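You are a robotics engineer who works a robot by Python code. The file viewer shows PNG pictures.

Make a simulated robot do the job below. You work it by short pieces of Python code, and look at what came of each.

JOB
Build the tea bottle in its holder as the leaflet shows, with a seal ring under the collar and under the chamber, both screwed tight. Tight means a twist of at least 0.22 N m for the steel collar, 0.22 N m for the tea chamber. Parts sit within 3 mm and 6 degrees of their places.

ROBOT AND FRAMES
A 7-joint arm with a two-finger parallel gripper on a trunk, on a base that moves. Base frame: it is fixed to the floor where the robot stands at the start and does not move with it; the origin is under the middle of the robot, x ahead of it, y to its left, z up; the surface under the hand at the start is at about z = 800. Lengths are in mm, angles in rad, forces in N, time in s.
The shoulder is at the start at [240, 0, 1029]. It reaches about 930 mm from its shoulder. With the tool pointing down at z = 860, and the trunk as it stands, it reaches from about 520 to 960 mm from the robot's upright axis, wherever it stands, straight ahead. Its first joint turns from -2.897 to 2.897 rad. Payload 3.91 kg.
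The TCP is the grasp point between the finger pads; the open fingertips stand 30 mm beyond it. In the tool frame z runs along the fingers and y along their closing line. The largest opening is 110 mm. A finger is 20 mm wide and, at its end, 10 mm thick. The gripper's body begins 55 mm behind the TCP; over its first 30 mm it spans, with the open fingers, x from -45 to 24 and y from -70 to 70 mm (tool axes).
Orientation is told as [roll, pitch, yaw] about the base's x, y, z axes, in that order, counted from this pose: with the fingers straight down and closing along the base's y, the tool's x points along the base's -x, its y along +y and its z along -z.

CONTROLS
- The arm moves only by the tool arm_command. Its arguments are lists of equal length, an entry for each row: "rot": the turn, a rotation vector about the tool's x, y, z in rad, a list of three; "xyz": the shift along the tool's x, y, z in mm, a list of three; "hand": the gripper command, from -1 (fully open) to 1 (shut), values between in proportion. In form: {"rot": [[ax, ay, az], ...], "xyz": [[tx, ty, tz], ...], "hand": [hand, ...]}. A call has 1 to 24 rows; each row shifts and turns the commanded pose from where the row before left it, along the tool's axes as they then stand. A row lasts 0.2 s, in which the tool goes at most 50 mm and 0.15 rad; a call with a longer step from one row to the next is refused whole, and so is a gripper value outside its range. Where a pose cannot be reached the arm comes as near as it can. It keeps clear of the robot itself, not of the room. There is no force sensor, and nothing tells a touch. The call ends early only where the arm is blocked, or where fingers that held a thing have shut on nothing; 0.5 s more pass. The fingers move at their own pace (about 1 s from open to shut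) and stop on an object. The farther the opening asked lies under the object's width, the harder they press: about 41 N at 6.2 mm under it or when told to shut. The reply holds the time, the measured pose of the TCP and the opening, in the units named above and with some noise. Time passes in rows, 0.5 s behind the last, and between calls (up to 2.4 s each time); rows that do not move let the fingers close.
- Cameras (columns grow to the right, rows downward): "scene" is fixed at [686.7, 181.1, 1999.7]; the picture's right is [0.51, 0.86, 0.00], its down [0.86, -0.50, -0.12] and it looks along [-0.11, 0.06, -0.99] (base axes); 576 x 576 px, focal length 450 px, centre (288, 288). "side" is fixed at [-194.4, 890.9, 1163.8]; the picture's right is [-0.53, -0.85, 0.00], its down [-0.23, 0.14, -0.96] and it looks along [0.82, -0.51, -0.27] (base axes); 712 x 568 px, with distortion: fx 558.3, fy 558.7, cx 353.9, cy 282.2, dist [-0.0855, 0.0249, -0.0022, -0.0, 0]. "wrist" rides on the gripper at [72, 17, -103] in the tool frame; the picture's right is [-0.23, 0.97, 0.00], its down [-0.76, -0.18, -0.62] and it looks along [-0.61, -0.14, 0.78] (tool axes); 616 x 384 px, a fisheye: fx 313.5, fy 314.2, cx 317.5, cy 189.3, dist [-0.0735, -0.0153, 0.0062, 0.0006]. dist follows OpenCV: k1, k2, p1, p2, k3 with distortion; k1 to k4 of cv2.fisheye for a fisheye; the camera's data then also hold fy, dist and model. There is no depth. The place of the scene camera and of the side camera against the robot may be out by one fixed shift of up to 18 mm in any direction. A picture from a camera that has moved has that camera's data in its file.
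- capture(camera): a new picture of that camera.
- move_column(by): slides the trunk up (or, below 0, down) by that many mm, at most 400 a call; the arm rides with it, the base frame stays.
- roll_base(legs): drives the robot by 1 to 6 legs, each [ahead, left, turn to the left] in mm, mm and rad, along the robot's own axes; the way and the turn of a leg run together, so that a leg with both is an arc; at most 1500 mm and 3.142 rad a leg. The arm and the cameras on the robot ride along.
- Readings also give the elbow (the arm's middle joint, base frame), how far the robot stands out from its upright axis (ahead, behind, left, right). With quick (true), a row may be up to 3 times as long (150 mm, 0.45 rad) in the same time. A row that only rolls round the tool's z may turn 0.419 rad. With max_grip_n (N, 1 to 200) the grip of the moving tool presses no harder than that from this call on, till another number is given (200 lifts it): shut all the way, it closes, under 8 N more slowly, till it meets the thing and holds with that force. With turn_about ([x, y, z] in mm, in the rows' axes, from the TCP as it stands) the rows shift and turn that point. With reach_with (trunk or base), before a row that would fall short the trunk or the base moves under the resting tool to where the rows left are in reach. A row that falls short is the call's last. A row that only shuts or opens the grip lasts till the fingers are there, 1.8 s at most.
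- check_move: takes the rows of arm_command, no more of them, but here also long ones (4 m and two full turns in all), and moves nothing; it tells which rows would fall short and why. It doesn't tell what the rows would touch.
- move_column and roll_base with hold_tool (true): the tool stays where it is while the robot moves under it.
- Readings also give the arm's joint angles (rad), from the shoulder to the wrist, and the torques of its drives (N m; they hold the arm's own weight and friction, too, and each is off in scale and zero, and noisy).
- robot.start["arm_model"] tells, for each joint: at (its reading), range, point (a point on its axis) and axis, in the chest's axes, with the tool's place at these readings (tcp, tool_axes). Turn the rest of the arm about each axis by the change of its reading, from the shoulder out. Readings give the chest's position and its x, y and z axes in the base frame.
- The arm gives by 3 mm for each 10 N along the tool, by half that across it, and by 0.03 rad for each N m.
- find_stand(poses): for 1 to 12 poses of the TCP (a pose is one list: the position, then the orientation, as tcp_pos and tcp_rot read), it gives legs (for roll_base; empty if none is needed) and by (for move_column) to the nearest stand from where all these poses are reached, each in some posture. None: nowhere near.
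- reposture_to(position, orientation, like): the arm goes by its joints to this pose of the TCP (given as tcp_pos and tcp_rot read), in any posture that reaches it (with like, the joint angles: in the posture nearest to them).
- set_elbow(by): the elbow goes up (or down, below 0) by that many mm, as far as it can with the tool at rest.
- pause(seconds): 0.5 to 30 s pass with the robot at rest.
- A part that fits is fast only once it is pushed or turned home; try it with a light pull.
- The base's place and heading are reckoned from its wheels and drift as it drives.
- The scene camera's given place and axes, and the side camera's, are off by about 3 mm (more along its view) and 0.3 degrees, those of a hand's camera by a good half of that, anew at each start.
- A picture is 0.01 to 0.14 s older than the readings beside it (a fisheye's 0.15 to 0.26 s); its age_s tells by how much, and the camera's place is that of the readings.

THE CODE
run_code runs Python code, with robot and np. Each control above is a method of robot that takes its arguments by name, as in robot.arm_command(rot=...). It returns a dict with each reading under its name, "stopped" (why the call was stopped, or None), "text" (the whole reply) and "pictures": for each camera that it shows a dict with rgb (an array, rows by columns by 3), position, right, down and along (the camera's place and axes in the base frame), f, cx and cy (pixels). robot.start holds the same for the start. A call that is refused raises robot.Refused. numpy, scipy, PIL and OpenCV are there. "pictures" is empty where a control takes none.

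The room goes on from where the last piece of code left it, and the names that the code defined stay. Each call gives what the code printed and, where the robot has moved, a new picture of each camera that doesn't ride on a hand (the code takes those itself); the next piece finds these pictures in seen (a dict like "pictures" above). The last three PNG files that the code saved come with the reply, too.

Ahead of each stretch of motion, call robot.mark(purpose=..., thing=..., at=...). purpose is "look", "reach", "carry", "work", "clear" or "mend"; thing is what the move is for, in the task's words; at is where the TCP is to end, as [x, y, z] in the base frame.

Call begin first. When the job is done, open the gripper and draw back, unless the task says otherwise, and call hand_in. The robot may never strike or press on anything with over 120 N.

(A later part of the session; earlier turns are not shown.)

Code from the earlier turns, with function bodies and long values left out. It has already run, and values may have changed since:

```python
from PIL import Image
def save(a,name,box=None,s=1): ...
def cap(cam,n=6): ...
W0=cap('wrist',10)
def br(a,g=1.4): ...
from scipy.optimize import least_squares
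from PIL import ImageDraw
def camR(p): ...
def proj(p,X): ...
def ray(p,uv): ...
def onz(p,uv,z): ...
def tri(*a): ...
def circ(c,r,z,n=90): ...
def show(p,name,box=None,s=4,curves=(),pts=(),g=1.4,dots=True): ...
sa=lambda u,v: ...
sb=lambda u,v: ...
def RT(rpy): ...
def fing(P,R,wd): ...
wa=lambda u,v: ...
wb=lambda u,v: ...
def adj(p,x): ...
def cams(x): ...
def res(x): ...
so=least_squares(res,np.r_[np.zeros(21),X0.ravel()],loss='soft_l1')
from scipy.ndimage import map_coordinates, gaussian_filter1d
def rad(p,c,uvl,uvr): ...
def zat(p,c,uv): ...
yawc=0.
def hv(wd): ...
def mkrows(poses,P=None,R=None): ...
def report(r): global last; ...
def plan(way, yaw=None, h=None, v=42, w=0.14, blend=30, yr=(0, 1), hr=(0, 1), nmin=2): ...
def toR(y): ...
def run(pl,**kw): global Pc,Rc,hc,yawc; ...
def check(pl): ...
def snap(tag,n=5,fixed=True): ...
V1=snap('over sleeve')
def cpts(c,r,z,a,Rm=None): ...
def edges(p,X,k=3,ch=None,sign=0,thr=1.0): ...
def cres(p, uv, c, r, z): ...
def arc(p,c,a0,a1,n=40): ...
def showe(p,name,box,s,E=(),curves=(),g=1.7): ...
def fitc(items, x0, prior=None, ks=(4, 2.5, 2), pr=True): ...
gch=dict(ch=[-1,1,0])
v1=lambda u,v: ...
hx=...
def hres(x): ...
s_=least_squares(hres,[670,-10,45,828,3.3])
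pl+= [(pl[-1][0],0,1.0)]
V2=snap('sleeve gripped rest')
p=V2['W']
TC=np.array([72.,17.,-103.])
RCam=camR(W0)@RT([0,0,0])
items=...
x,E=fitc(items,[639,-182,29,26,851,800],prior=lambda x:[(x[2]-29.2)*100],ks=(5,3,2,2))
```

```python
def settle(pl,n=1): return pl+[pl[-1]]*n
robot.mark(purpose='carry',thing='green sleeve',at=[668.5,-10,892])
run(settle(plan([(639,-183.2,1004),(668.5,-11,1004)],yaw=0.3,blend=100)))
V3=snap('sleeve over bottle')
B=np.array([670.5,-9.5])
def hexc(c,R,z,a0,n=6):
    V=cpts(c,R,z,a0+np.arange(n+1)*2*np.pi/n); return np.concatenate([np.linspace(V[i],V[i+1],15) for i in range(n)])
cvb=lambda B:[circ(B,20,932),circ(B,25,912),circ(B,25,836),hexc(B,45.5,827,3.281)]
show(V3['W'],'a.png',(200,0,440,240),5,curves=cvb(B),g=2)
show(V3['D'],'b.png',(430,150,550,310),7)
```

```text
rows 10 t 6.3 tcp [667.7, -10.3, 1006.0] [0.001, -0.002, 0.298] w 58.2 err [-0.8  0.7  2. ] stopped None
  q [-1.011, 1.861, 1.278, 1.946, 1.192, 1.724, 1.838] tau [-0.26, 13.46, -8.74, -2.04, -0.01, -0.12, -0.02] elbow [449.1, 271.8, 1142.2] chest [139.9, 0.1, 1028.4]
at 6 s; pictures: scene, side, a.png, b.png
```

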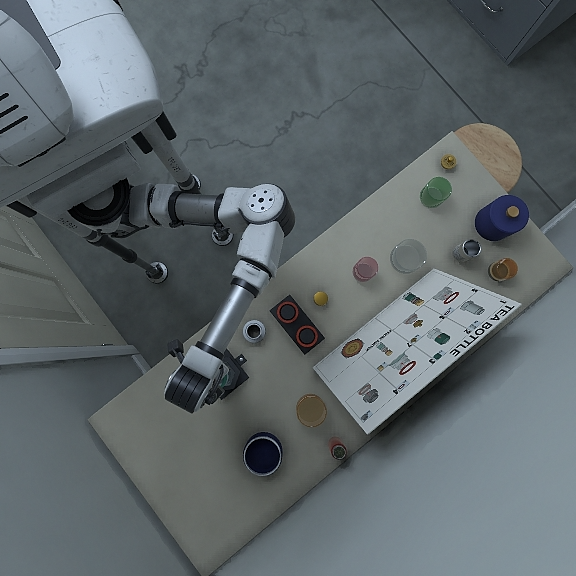

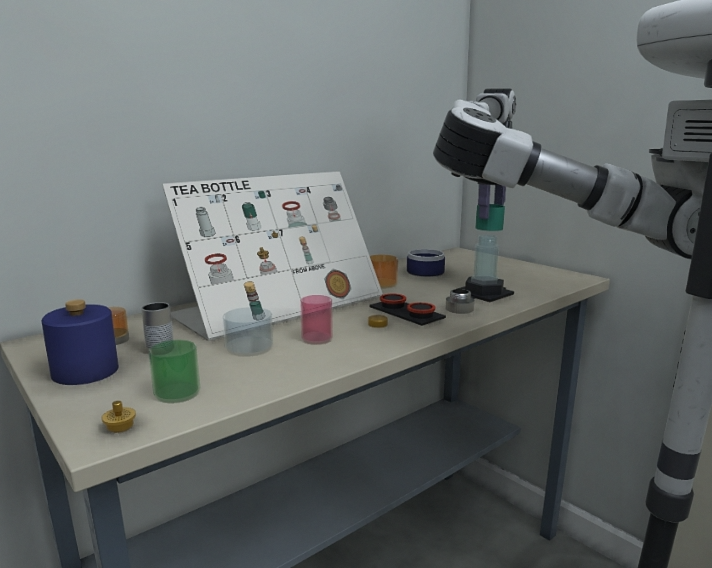

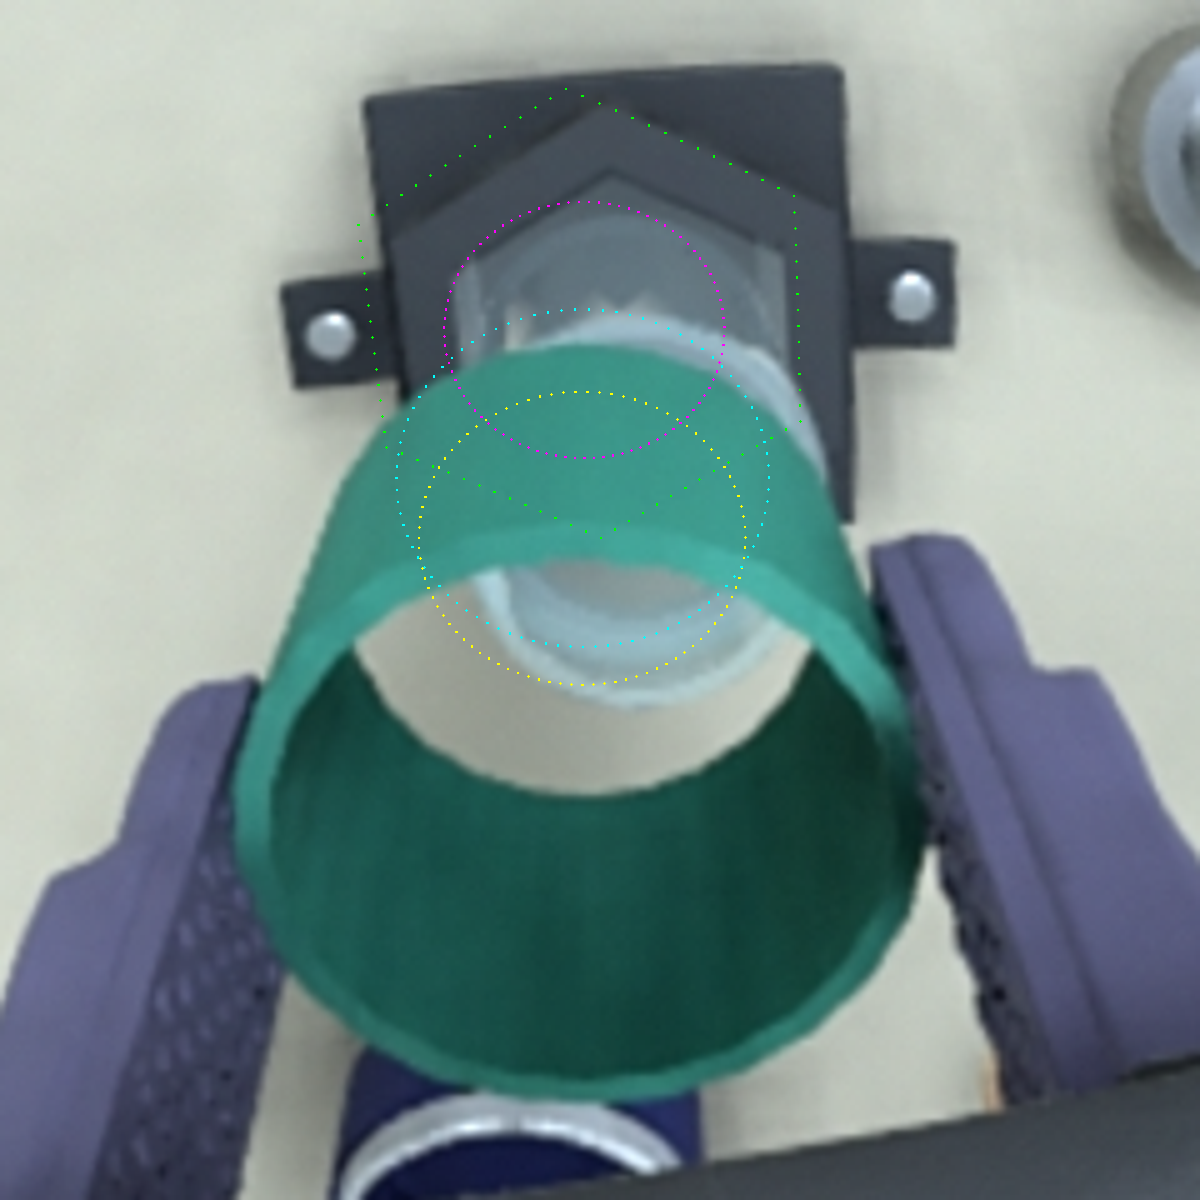

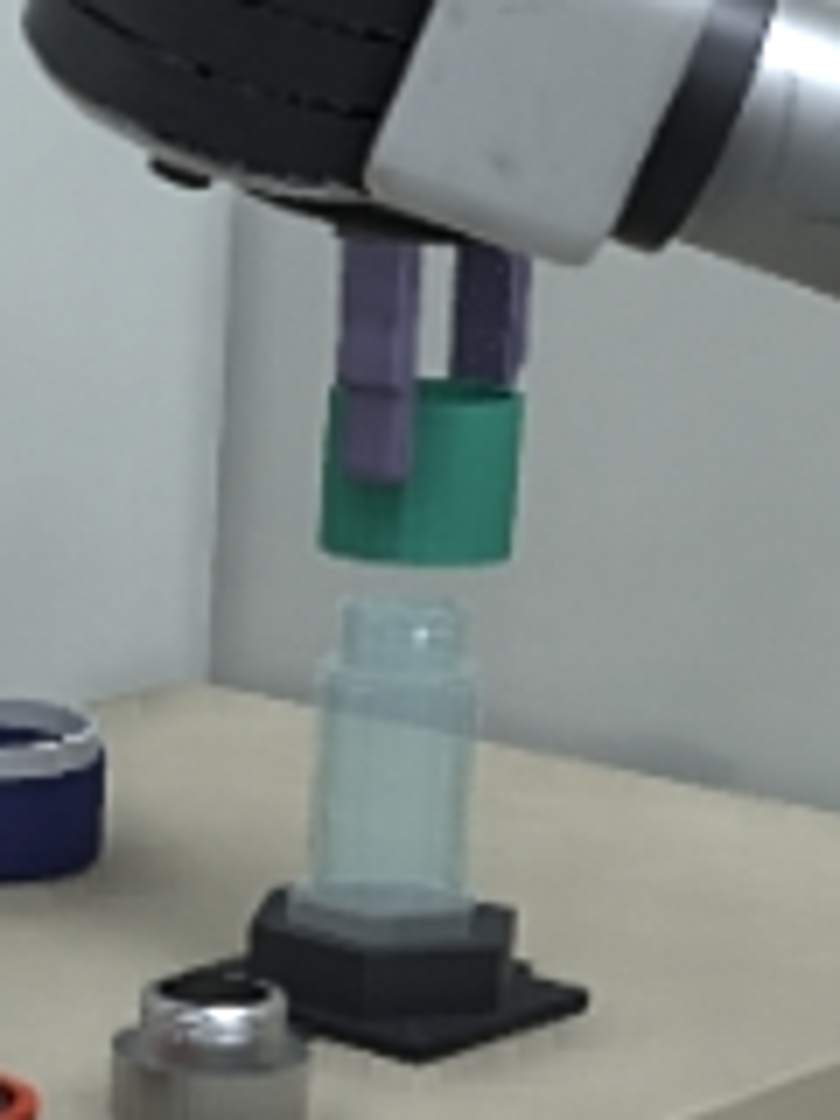

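```python
q=cap('wrist',3); print(np.abs(q['rgb']-V3['W']['rgb'])[10:80,250:400].mean(), q['position'],V3['W']['position'])
report(robot.pause(seconds=0.5))
V3=snap('sleeve over bottle rest')
print(np.abs(q['rgb']-V3['W']['rgb'])[10:80,250:400].mean(), V3['W']['position'])
show(V3['W'],'a.png',(200,0,440,240),5,curves=cvb(B),g=2)
show(V3['D'],'b.png',(430,150,550,310),7)
```

```text
1.910704761904762 [ 592.5  -14.1 1108. ] [ 592.5  -14.1 1108. ]
t 6.8 tcp [667.7, -10.8, 1005.9] [0.001, -0.002, 0.298] w 58.2 err [-0.8  0.2  1.9] stopped None
  q [-1.011, 1.861, 1.278, 1.946, 1.192, 1.724, 1.836] tau [-0.7, 13.81, -8.79, -2.3, 0.0, 0.01, -0.04] elbow [451.9, 271.9, 1143.4] chest [140.0, 0.0, 1028.4]
11.746878306878306 [ 592.1  -15.4 1107.8]
at 7 s; pictures: scene, side, a.png, b.png
```

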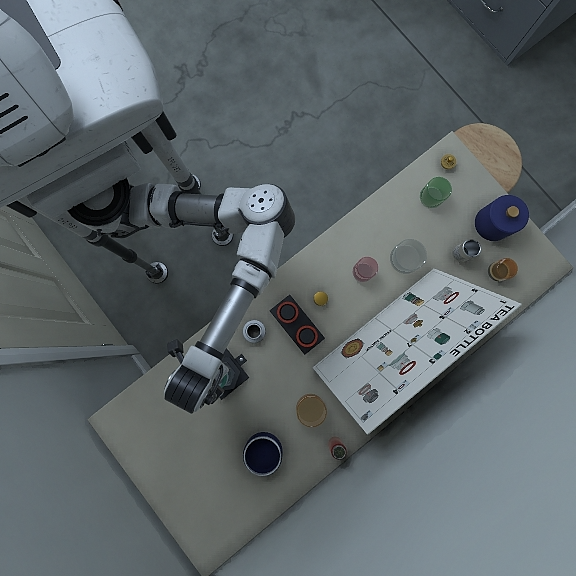

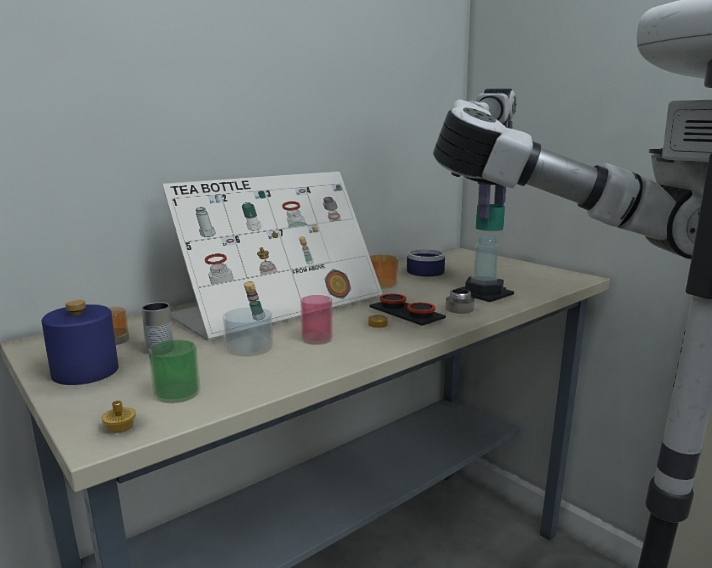

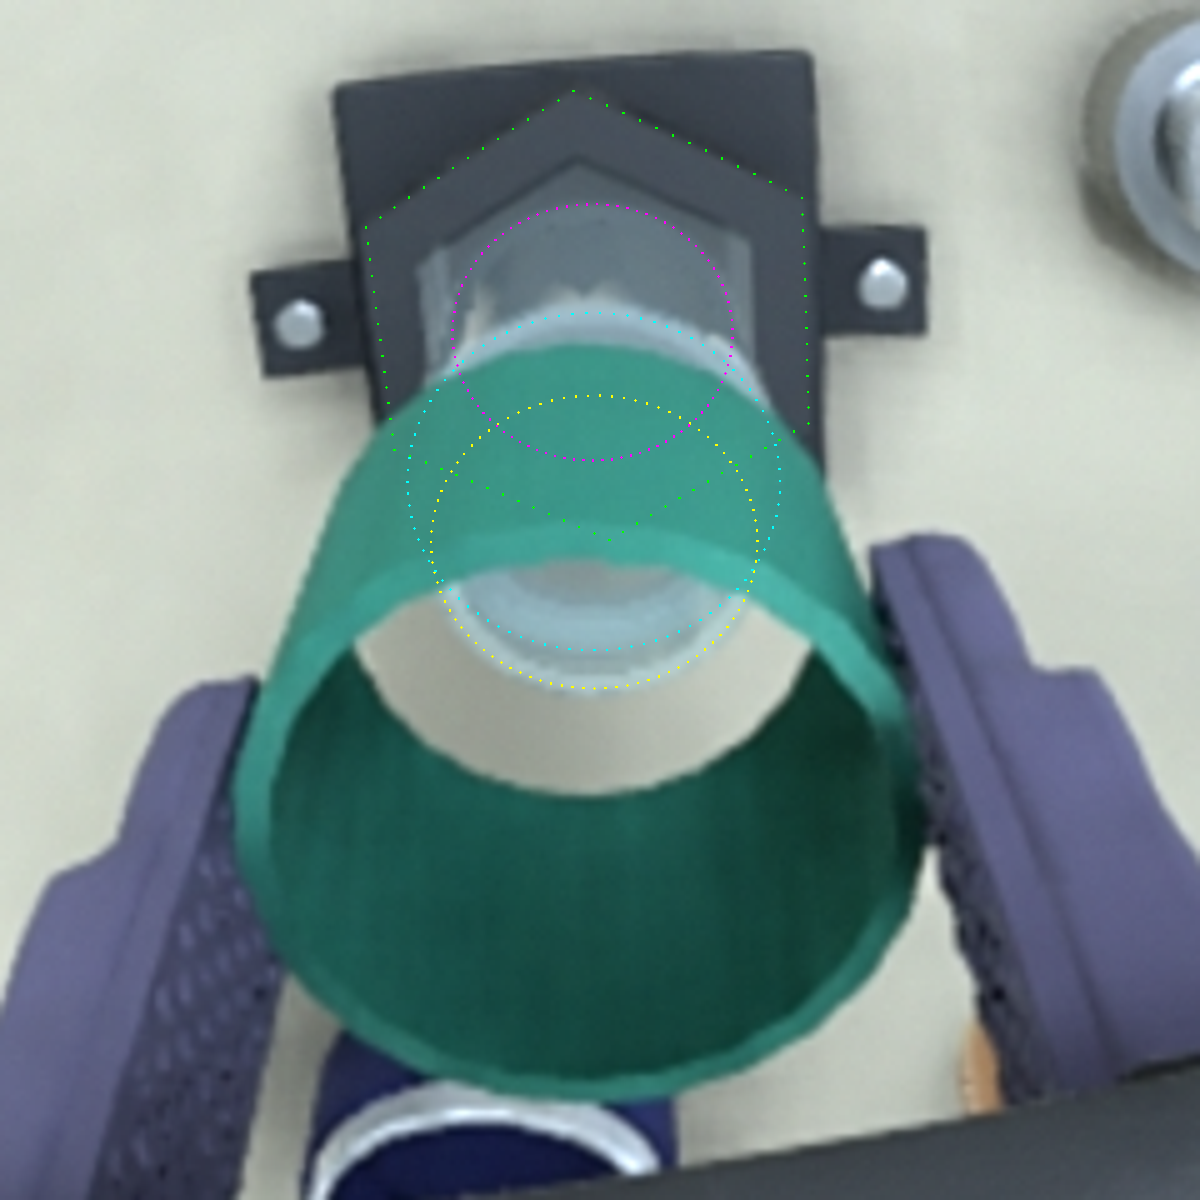

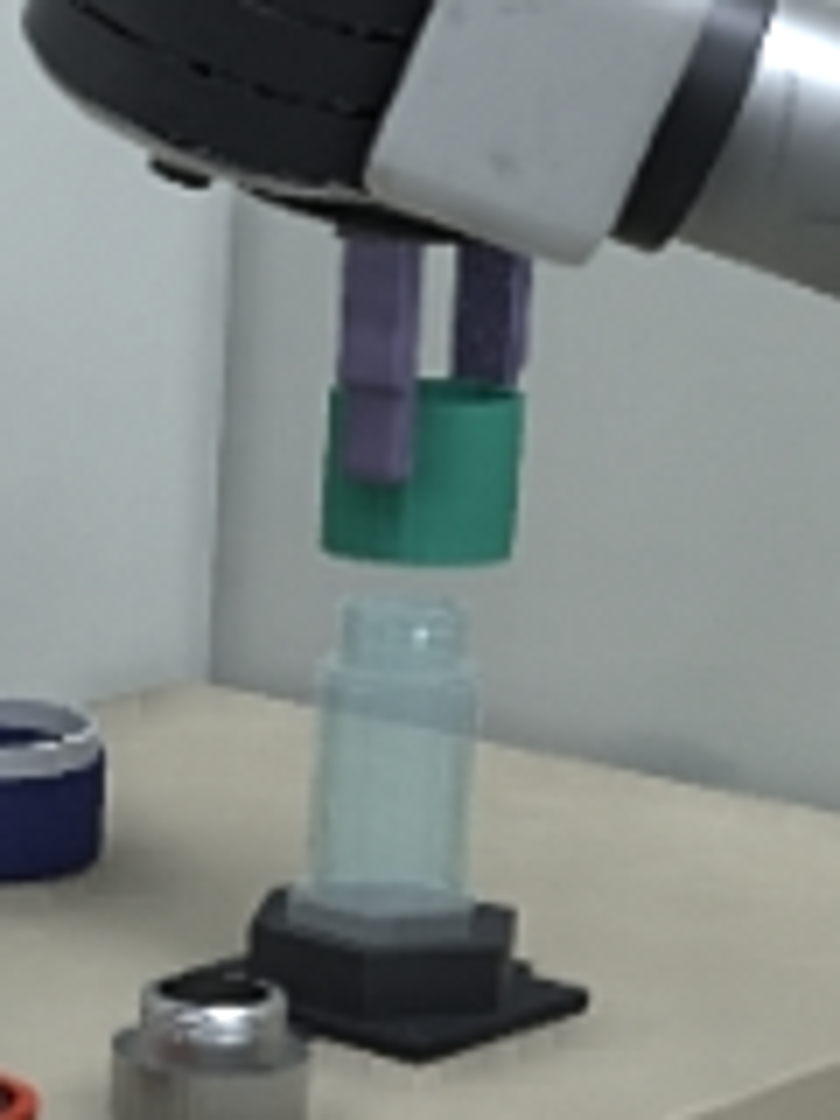

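```python
p=V3['W']
items=[(p,lambda x:(x[:2],x[2],x[4]),130,230,{}),(p,lambda x:(x[6:8],x[2],x[5]),-70,70,gch),(p,lambda x:(x[:2],x[3],x[4]),-180,180,{}),(p,lambda x:(x[6:8],x[3],x[5]),125,235,{})]
xs,E=fitc(items,[669.7,-11,30,27,998,948,669.7,-11],prior=lambda x:[(x[2]-30)*100],ks=(5,3,2,2))
items=[(p,lambda x:(x[:2],x[2],x[4]),130,230,{}),(p,lambda x:(x[:2],x[2],x[5]),-70,70,gch),(p,lambda x:(x[:2],x[3],x[4]),-180,180,{}),(p,lambda x:(x[:2],x[3],x[5]),125,235,{})]
xs,E=fitc(items,[669.7,-11,30,27,998,948],prior=lambda x:[(x[2]-30)*100],ks=(5,3,2,2))
def blob(p,uv,r):
    u,v=uv; g=p['rgb'].mean(2)
    for i in range(3):
        yy,xx=np.mgrid[:g.shape[0],:g.shape[1]]; m=np.hypot(xx+.5-u,yy+.5-v)<r
        lo=np.percentile(g[m],15); hi=np.percentile(g[m],90); wgt=np.clip((g-lo-.2*(hi-lo))/(.3*(hi-lo)),0,1)*m
        u,v=((xx+.5)*wgt).sum()/wgt.sum(),((yy+.5)*wgt).sum()/wgt.sum()
    return np.array([u,v])
v3=lambda u,v:(200+u/5,v/5); v2=lambda u,v:(470+u/6,45+v/6)
s1=[(W0,blob(W0,wa(505,389),6)),(p,blob(p,v3(882,285),8))]
s2=[(W0,blob(W0,wa(113,522),6)),(p,blob(p,v3(299,323),8)),(V2['W'],blob(V2['W'],v2(191,622),9))]
print(tri(*s1),tri(*s2),tri(*s2[:2]),tri(*s2[1:]))
hx=[(V2['W'],0,v2(662,246)),(V2['W'],1,v2(424,514)),(V2['W'],2,v2(402,865)),(V2['W'],3,v2(588,908)),(V2['W'],-1,v2(827,388)),(W0,0,wa(243,345)),(W0,-1,wa(418,371)),(p,0,v3(569,88)),(p,1,v3(358,228)),(p,-1,v3(805,198))]
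s_=least_squares(hres,[670,-10,45,828,3.3]); print(s_.x,s_.fun)
# side silhouettes
def sil(p,c,r,z0,z1,n=8,k=2,**kw):
    b=np.arctan2(p['position'][1]-c[1],p['position'][0]-c[0]); out=[]; E=[]
    for sg in(-1,1):
        a=b+sg*np.pi/2; X=np.array([[c[0]+r*np.cos(a),c[1]+r*np.sin(a),z] for z in np.linspace(z0,z1,n)])
        e=edges(p,X,k=k,**kw); E.append(e); d=ray(p,e); nb=np.array([np.cos(b),np.sin(b)]); tb=np.array([-np.sin(b),np.cos(b)])
        t=((np.array(c[:2])-p['position'][:2])@nb)/(d[:,:2]@nb); Q=p['position'][:2]+d[:,:2]*t[:,None]
        out.append(np.median((Q-c[:2])@tb))
    return dict(off=round((out[0]+out[1])/2,2),r=round((out[1]-out[0])/2,2),dir=tb)
xD=np.r_[so.x[:3],0,0,0]+so.x[9:15]; xS=np.r_[so.x[:3],0,0,0]+so.x[3:9]
d=adj(V3['D'],xD)
print('sleeve hi',sil(d,B,30,975,992),'lo',sil(d,B,30,953,970)); print('bottle hi',sil(d,B,25,880,905),'lo',sil(d,B,25,845,875),'neck',sil(d,B,20,917,927))
items=[(p,lambda x:(x[:2],x[2],x[3]),115,245,dict(ch=[-1,0,1])),(p,lambda x:(x[:2],x[4],x[5]),-45,45,{}),(W0,lambda x:(x[:2],x[2],x[3]),110,250,dict(ch=[-1,0,1])),(W0,lambda x:(x[:2],x[4],x[5]),-100,100,dict(ch=[-1,0,1]))]
xb,E2=fitc(items,[670.3,-10.3,20.5,932,25.5,911],prior=lambda x:[(x[3]-932)*2,(x[5]-911)*2],ks=(3,2,2))
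showe(p,'a.png',(240,30,400,190),7,E+E2[:2],[circ(xb,xb[2],xb[3]),circ(xb,xb[4],xb[5])])
showe(W0,'b.png',(280,100,370,200),10,E2[2:],[circ(xb,xb[2],xb[3]),circ(xb,xb[4],xb[5])])
```

```text
[674.239 -10.873  30.     29.909 993.715 940.618 671.144 -10.809] med [(19, 0.33), (28, 0.49), (56, 0.53), (22, 0.36)]
[670.216 -10.868  30.     28.441 999.263 944.432] med [(10, 1.98), (28, 0.3), (56, 0.47), (22, 0.27)]
(array([663.247,  48.226, 802.427]), [0.3, 0.3]) (array([677.388, -67.605, 808.455]), [1.1, 1.1, 0.3]) (array([680.001, -69.077, 802.028]), [0.9, 0.9]) (array([678.191, -67.027, 807.754]), [0.5, 0.5])
[669.482 -10.018  45.743 831.324   3.281] [ 0.115  0.242  0.12   0.076 -0.802 -0.157  0.474  0.11  -0.007 -0.725 -0.454  0.842  0.444  0.924  0.407 -0.141  0.235 -0.262 -0.162 -0.326]
sleeve hi {'off': np.float64(3.86), 'r': np.float64(29.97), 'dir': array([-0.719, -0.695])} lo {'off': np.float64(3.66), 'r': np.float64(29.97), 'dir': array([-0.719, -0.695])}
bottle hi {'off': np.float64(1.37), 'r': np.float64(24.17), 'dir': array([-0.719, -0.695])} lo {'off': np.float64(0.05), 'r': np.float64(25.05), 'dir': array([-0.719, -0.695])} neck {'off': np.float64(1.31), 'r': np.float64(18.91), 'dir': array([-0.719, -0.695])}
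[670.281  -9.724  20.94  932.008  25.97  909.232] med [(26, 0.25), (18, 0.62), (28, 0.2), (40, 0.3)]
at 7 s; pictures: a.png, b.png
```

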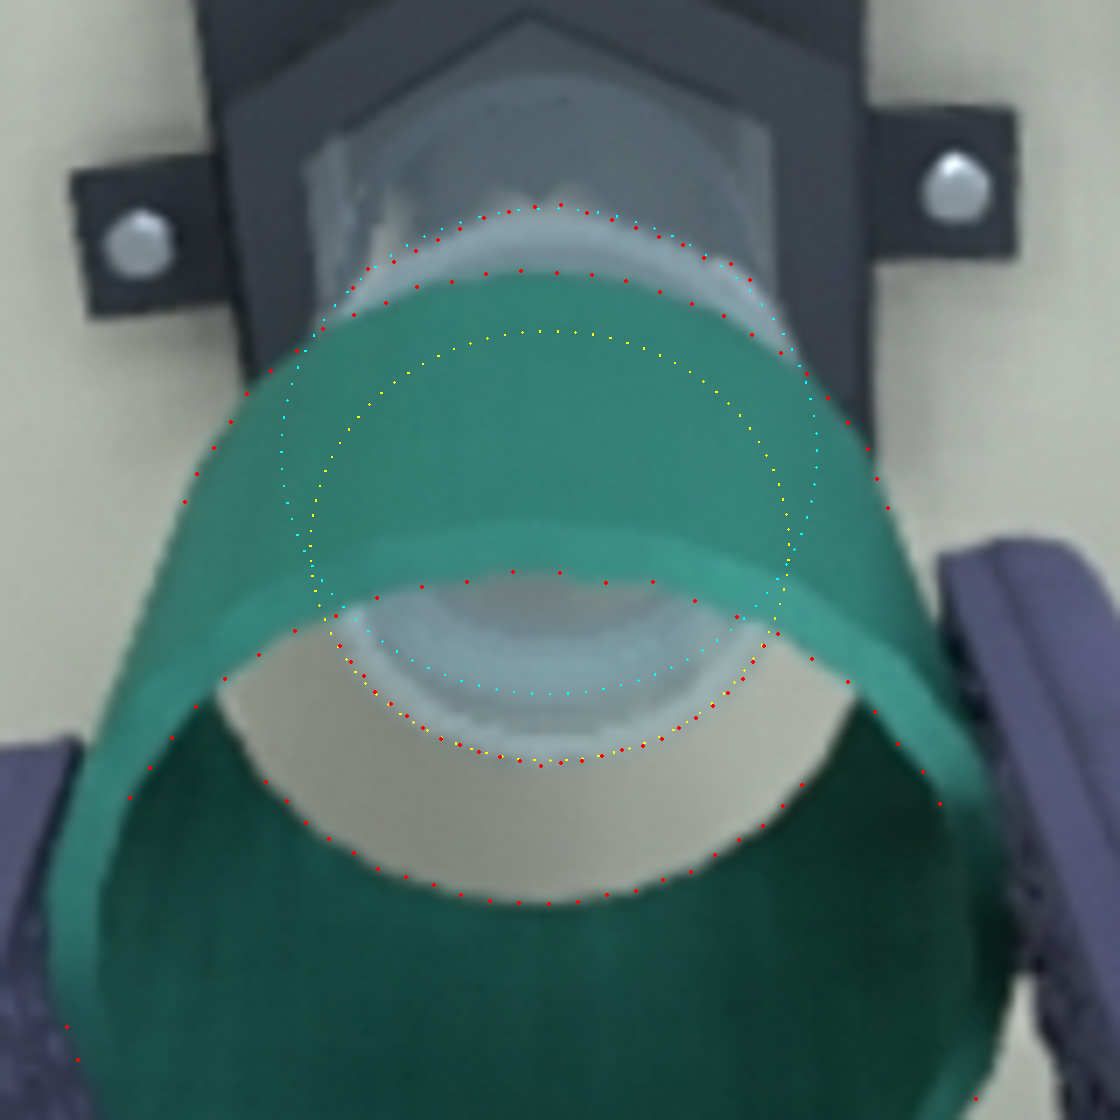

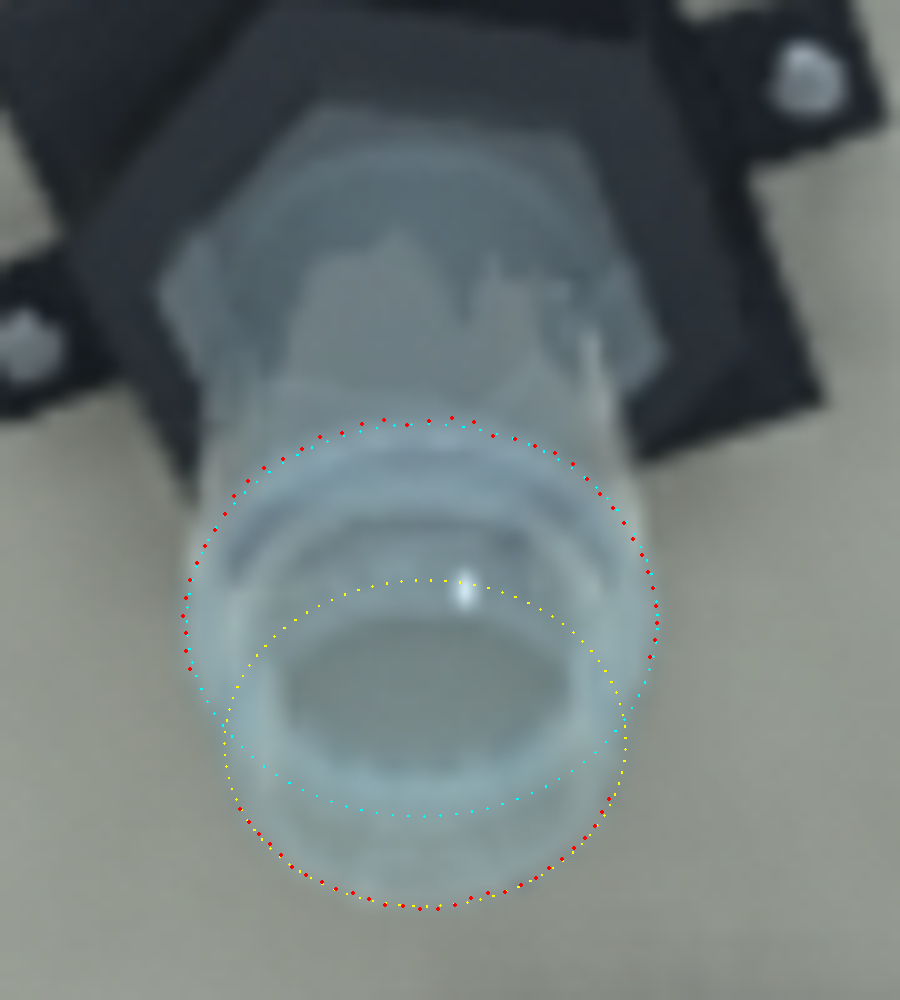

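```python
items=[(p,lambda x:(x[:2],x[2],x[4]),130,230,gch),(p,lambda x:(x[:2],x[2],x[5]),-70,70,gch),(p,lambda x:(x[:2],x[3],x[4]),-100,100,{}),(p,lambda x:(x[:2],x[3],x[5]),125,235,{})]
xs,E=fitc(items,[668.3,-11,30,26.85,998,948],prior=lambda x:[(x[2]-30)*100],ks=(4,3,2,2))
def toolpose(p):
    R=camR(p).T@RCam; return p['position']-R@TC,R
print(toolpose(p))
print('bottle hi',sil(d,B,25,895,907,ch=[-1,0.5,.5]),'lo',sil(d,B,25,845,875,ch=[-1,0.5,.5]),'neck',sil(d,B,20,917,927,ch=[-1,0.5,.5]),sil(d,B,30,953,970,ch=[-1,0.5,.5]))
showe(p,'a.png',(230,50,400,230),6,E,[circ(xs,xs[2],xs[4]),circ(xs,xs[2],xs[5])])
show(d,'b.png',(455,195,525,305),10,curves=[circ((670,-9.8),20,932),circ((670,-9.8),25,912),circ((670,-9.8),25,838),hexc((670,-9.8),45.7,830,3.281),circ(xs,30,xs[4]),circ(xs,30,xs[5])])
```

```text
[669.139 -10.876  30.     27.037 998.297 948.398] med [(20, 0.2), (28, 0.2), (40, 0.29), (22, 0.2)]
(array([ 666.338,  -10.725, 1005.092]), array([[-0.957, -0.292,  0.004],
       [-0.292,  0.957, -0.001],
       [-0.004, -0.002, -1.   ]]))
bottle hi {'off': np.float64(0.93), 'r': np.float64(24.39), 'dir': array([-0.719, -0.695])} lo {'off': np.float64(0.55), 'r': np.float64(24.56), 'dir': array([-0.719, -0.695])} neck {'off': np.float64(1.36), 'r': np.float64(19.5), 'dir': array([-0.719, -0.695])} {'off': np.float64(3.45), 'r': np.float64(29.54), 'dir': array([-0.719, -0.695])}
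at 7 s; pictures: a.png, b.png
```

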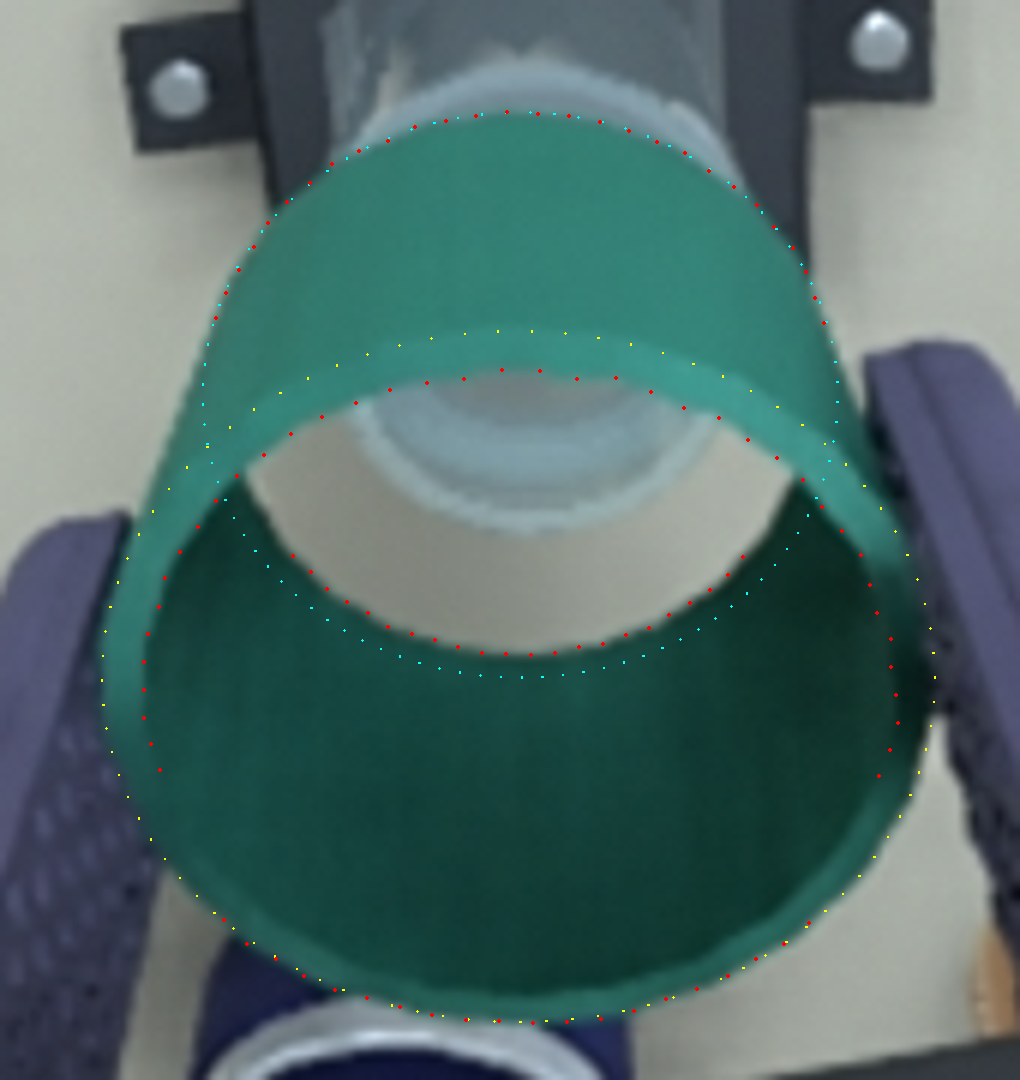

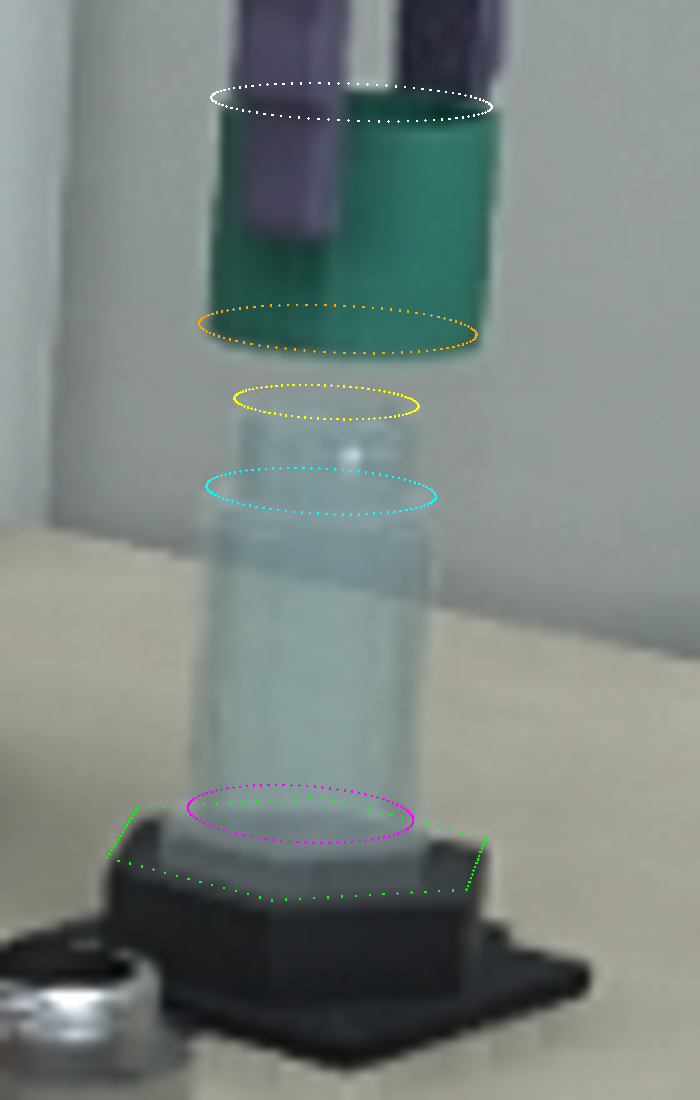

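```python
robot.mark(purpose='carry',thing='green sleeve',at=[669.8,-9.7,894])
run(plan([(669.8,-9.7,990),(669.8,-9.7,894)],v=20,blend=8))
report(robot.pause(seconds=0.5))
V4=snap('sleeve down')
xD[2]+=2; xS[2]+=2
B=np.array([670,-9.8])
p=V4['W']; print(toolpose(p)[0])
items=[(p,)+it[1:] for it in items]
xs,E=fitc(items,[670.3,-9.7,30,27,888.3,838.4],prior=lambda x:[(x[2]-30)*100],ks=(3,2,2))
d=adj(V4['D'],xD)
showe(p,'a.png',(180,10,460,240),4.5,E,[circ(xs,xs[2],xs[4]),circ(xs,xs[2],xs[5]),circ(B,20,932),circ(B,25,912),hexc(B,45.7,830,3.281)])
show(d,'b.png',(455,195,525,305),10,curves=[circ(B,20,932),circ(B,25,912),circ(B,30,838),hexc(B,45.7,830,3.281)])
```

```text
rows 8 t 8.7 tcp [670.8, -9.4, 893.5] [0.001, -0.002, 0.298] w 58.2 err [ 1.   0.3 -0.5] stopped None
  q [-1.016, 1.74, 1.485, 2.046, 1.382, 1.569, 1.81] tau [0.04, 13.39, -8.04, -1.46, 0.0, -0.17, 0.01] elbow [458.0, 281.6, 1093.7] chest [139.9, 0.0, 1028.1]
t 9.2 tcp [670.8, -9.5, 893.5] [0.001, -0.002, 0.298] w 58.2 err [ 1.   0.2 -0.5] stopped None
  q [-1.016, 1.74, 1.485, 2.046, 1.382, 1.569, 1.81] tau [-0.43, 13.8, -8.02, -0.5, -0.12, -0.1, 0.1] elbow [458.0, 281.6, 1093.7] chest [139.9, 0.0, 1028.1]
[669.086  -9.805 893.66 ]
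[672.168  -9.817  30.     27.275 886.683 835.688] med [(14, 0.2), (28, 0.19), (36, 0.31), (19, 0.35)]
at 9 s; pictures: scene, side, a.png, b.png
```

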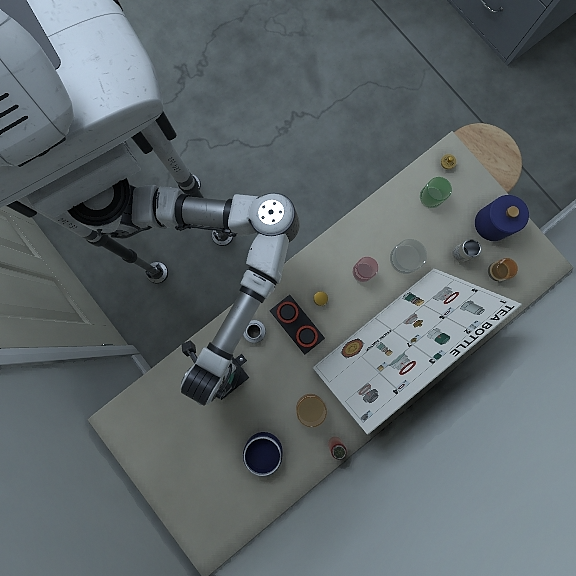

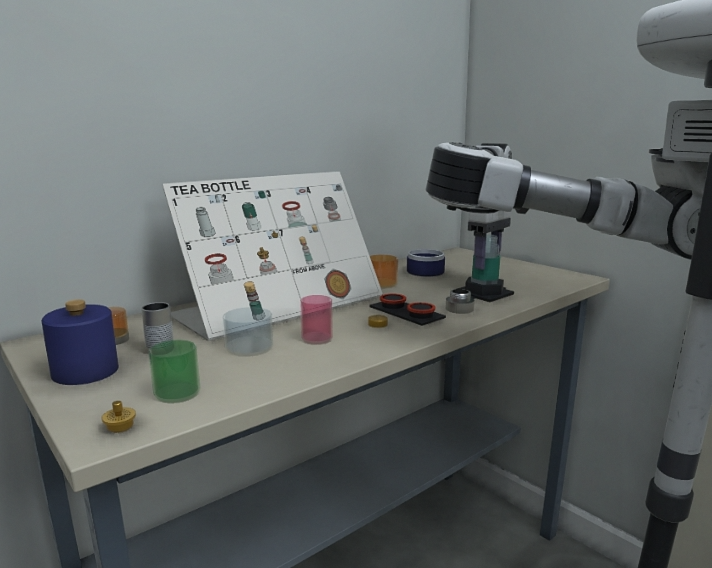

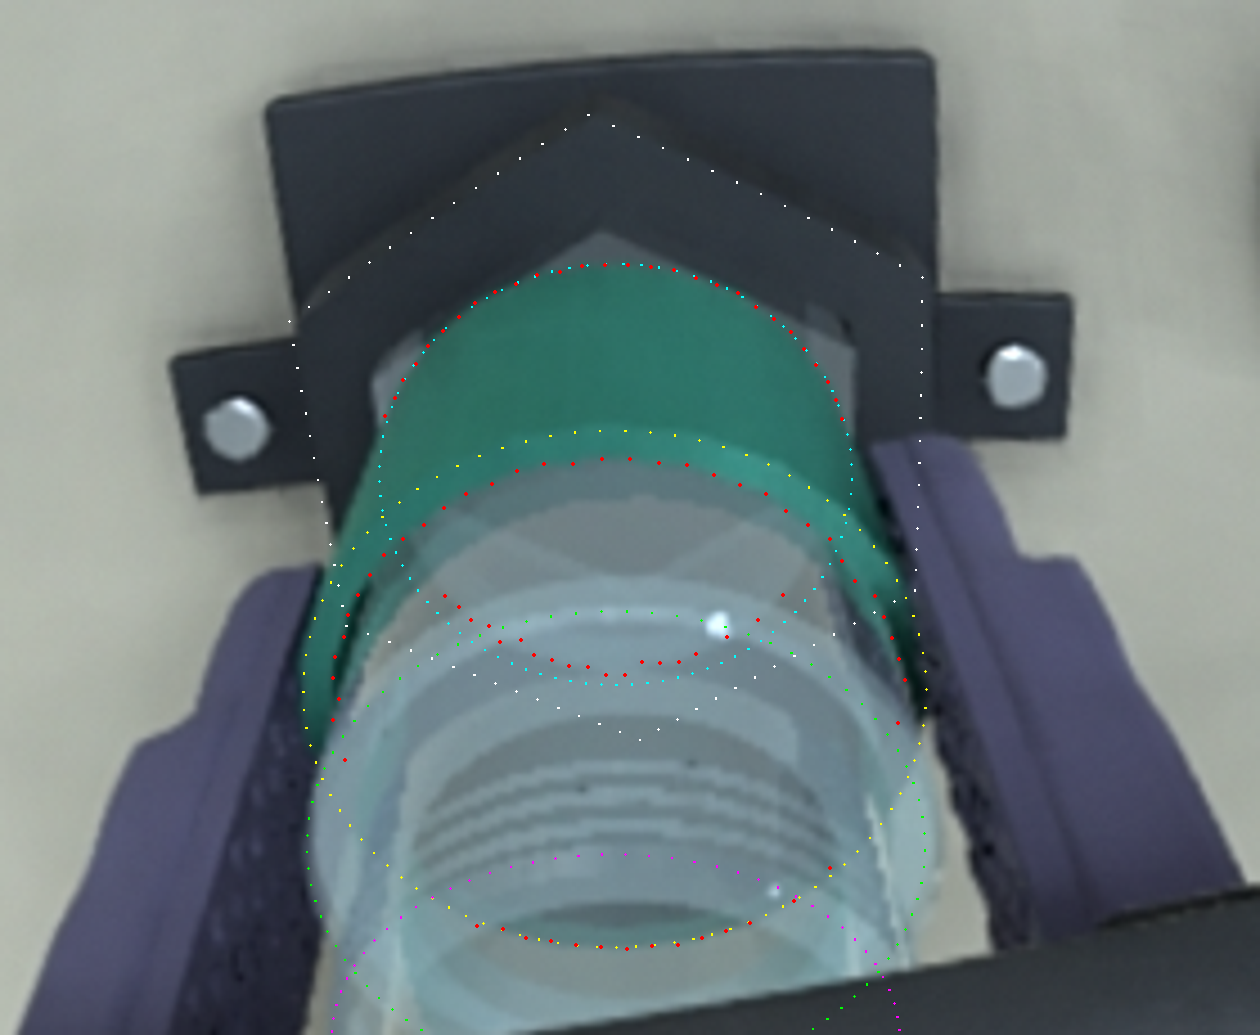

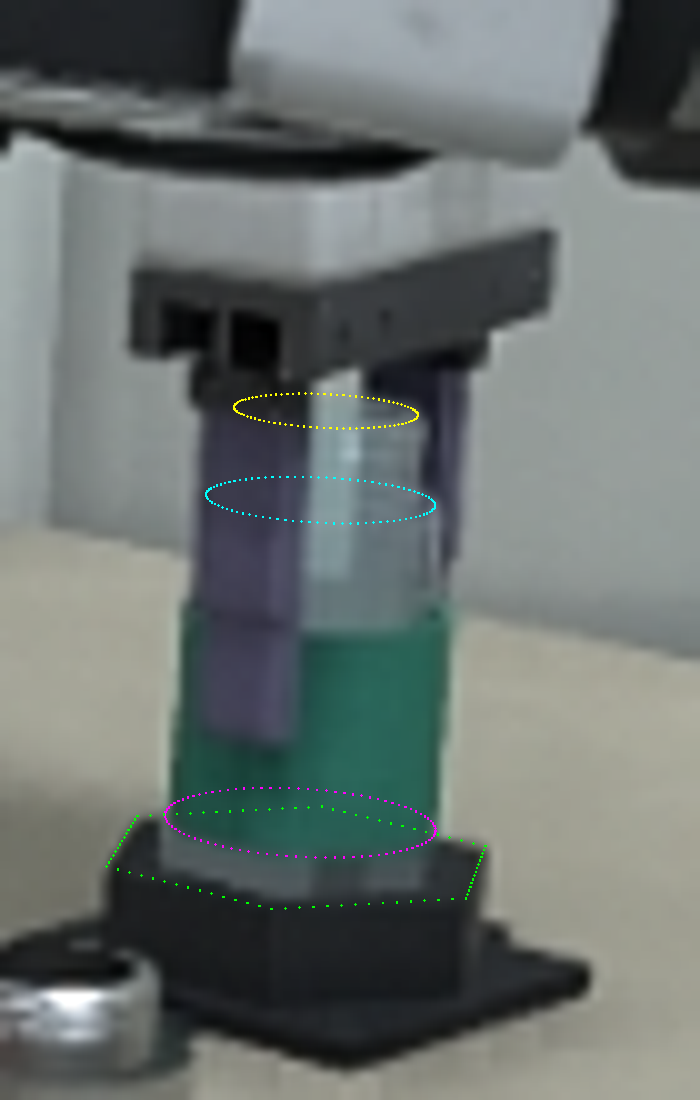

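```python
robot.mark(purpose='clear',thing='green sleeve',at=[669.5,-9.7,975])
q=np.array([669.3,-9.7,893.])
run([(q,yawc,1.0),(q,yawc,hv(78))])
robot.mark(purpose='reach',thing='seal ring',at=[618,215,846])
run(plan([(669.3,-9.7,1000),(618,215,960),(618,215,872)],yaw=0.8,blend=[30,70],yr=(.15,1)))
report(robot.pause(seconds=0.5))
V5=snap('over ring1')
p=V5['W']; print(toolpose(p)[0])
show(p,'a.png',None,2.4,curves=[circ((618,215.3),28,821),circ((697,226.3),28,821),circ((616,114.3),20,839),circ((616,114.3),29,800)],g=1.8)
show(adj(V5['D'],xD),'b.png',(365,200,535,330),7,curves=[circ(B,20,932),circ(B,25,912),circ(B,30,838)])
```

```text
rows 2 t 10.1 tcp [669.3, -10.0, 893.0] [0.001, -0.002, 0.298] w 77.6 err [ 0.  -0.3  0. ] stopped None
  q [-1.016, 1.74, 1.487, 2.046, 1.384, 1.567, 1.808] tau [-0.65, 13.6, -8.98, -0.76, 0.0, -0.03, 0.07] elbow [454.2, 280.1, 1090.5] chest [140.0, 0.0, 1028.1]
rows 12 t 12.9 tcp [619.1, 214.1, 872.2] [-0.003, 0.004, 0.796] w 77.6 err [ 1.1 -0.9  0.2] stopped None
  q [-1.539, 1.641, 1.484, 2.035, 1.464, 1.616, 1.843] tau [-0.02, 13.66, -8.59, -0.33, 0.0, -0.05, 0.07] elbow [286.8, 357.9, 1055.4] chest [140.0, 0.0, 1028.1]
t 13.4 tcp [619.2, 213.9, 872.2] [-0.003, 0.004, 0.796] w 77.6 err [ 1.2 -1.1  0.2] stopped None
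  q [-1.539, 1.641, 1.484, 2.037, 1.466, 1.616, 1.845] tau [-0.09, 13.73, -8.89, -0.48, -0.04, -0.03, 0.02] elbow [286.8, 357.9, 1055.4] chest [140.0, 0.0, 1028.1]
[618.214 213.088 871.458]
at 13 s; pictures: scene, side, a.png, b.png
```

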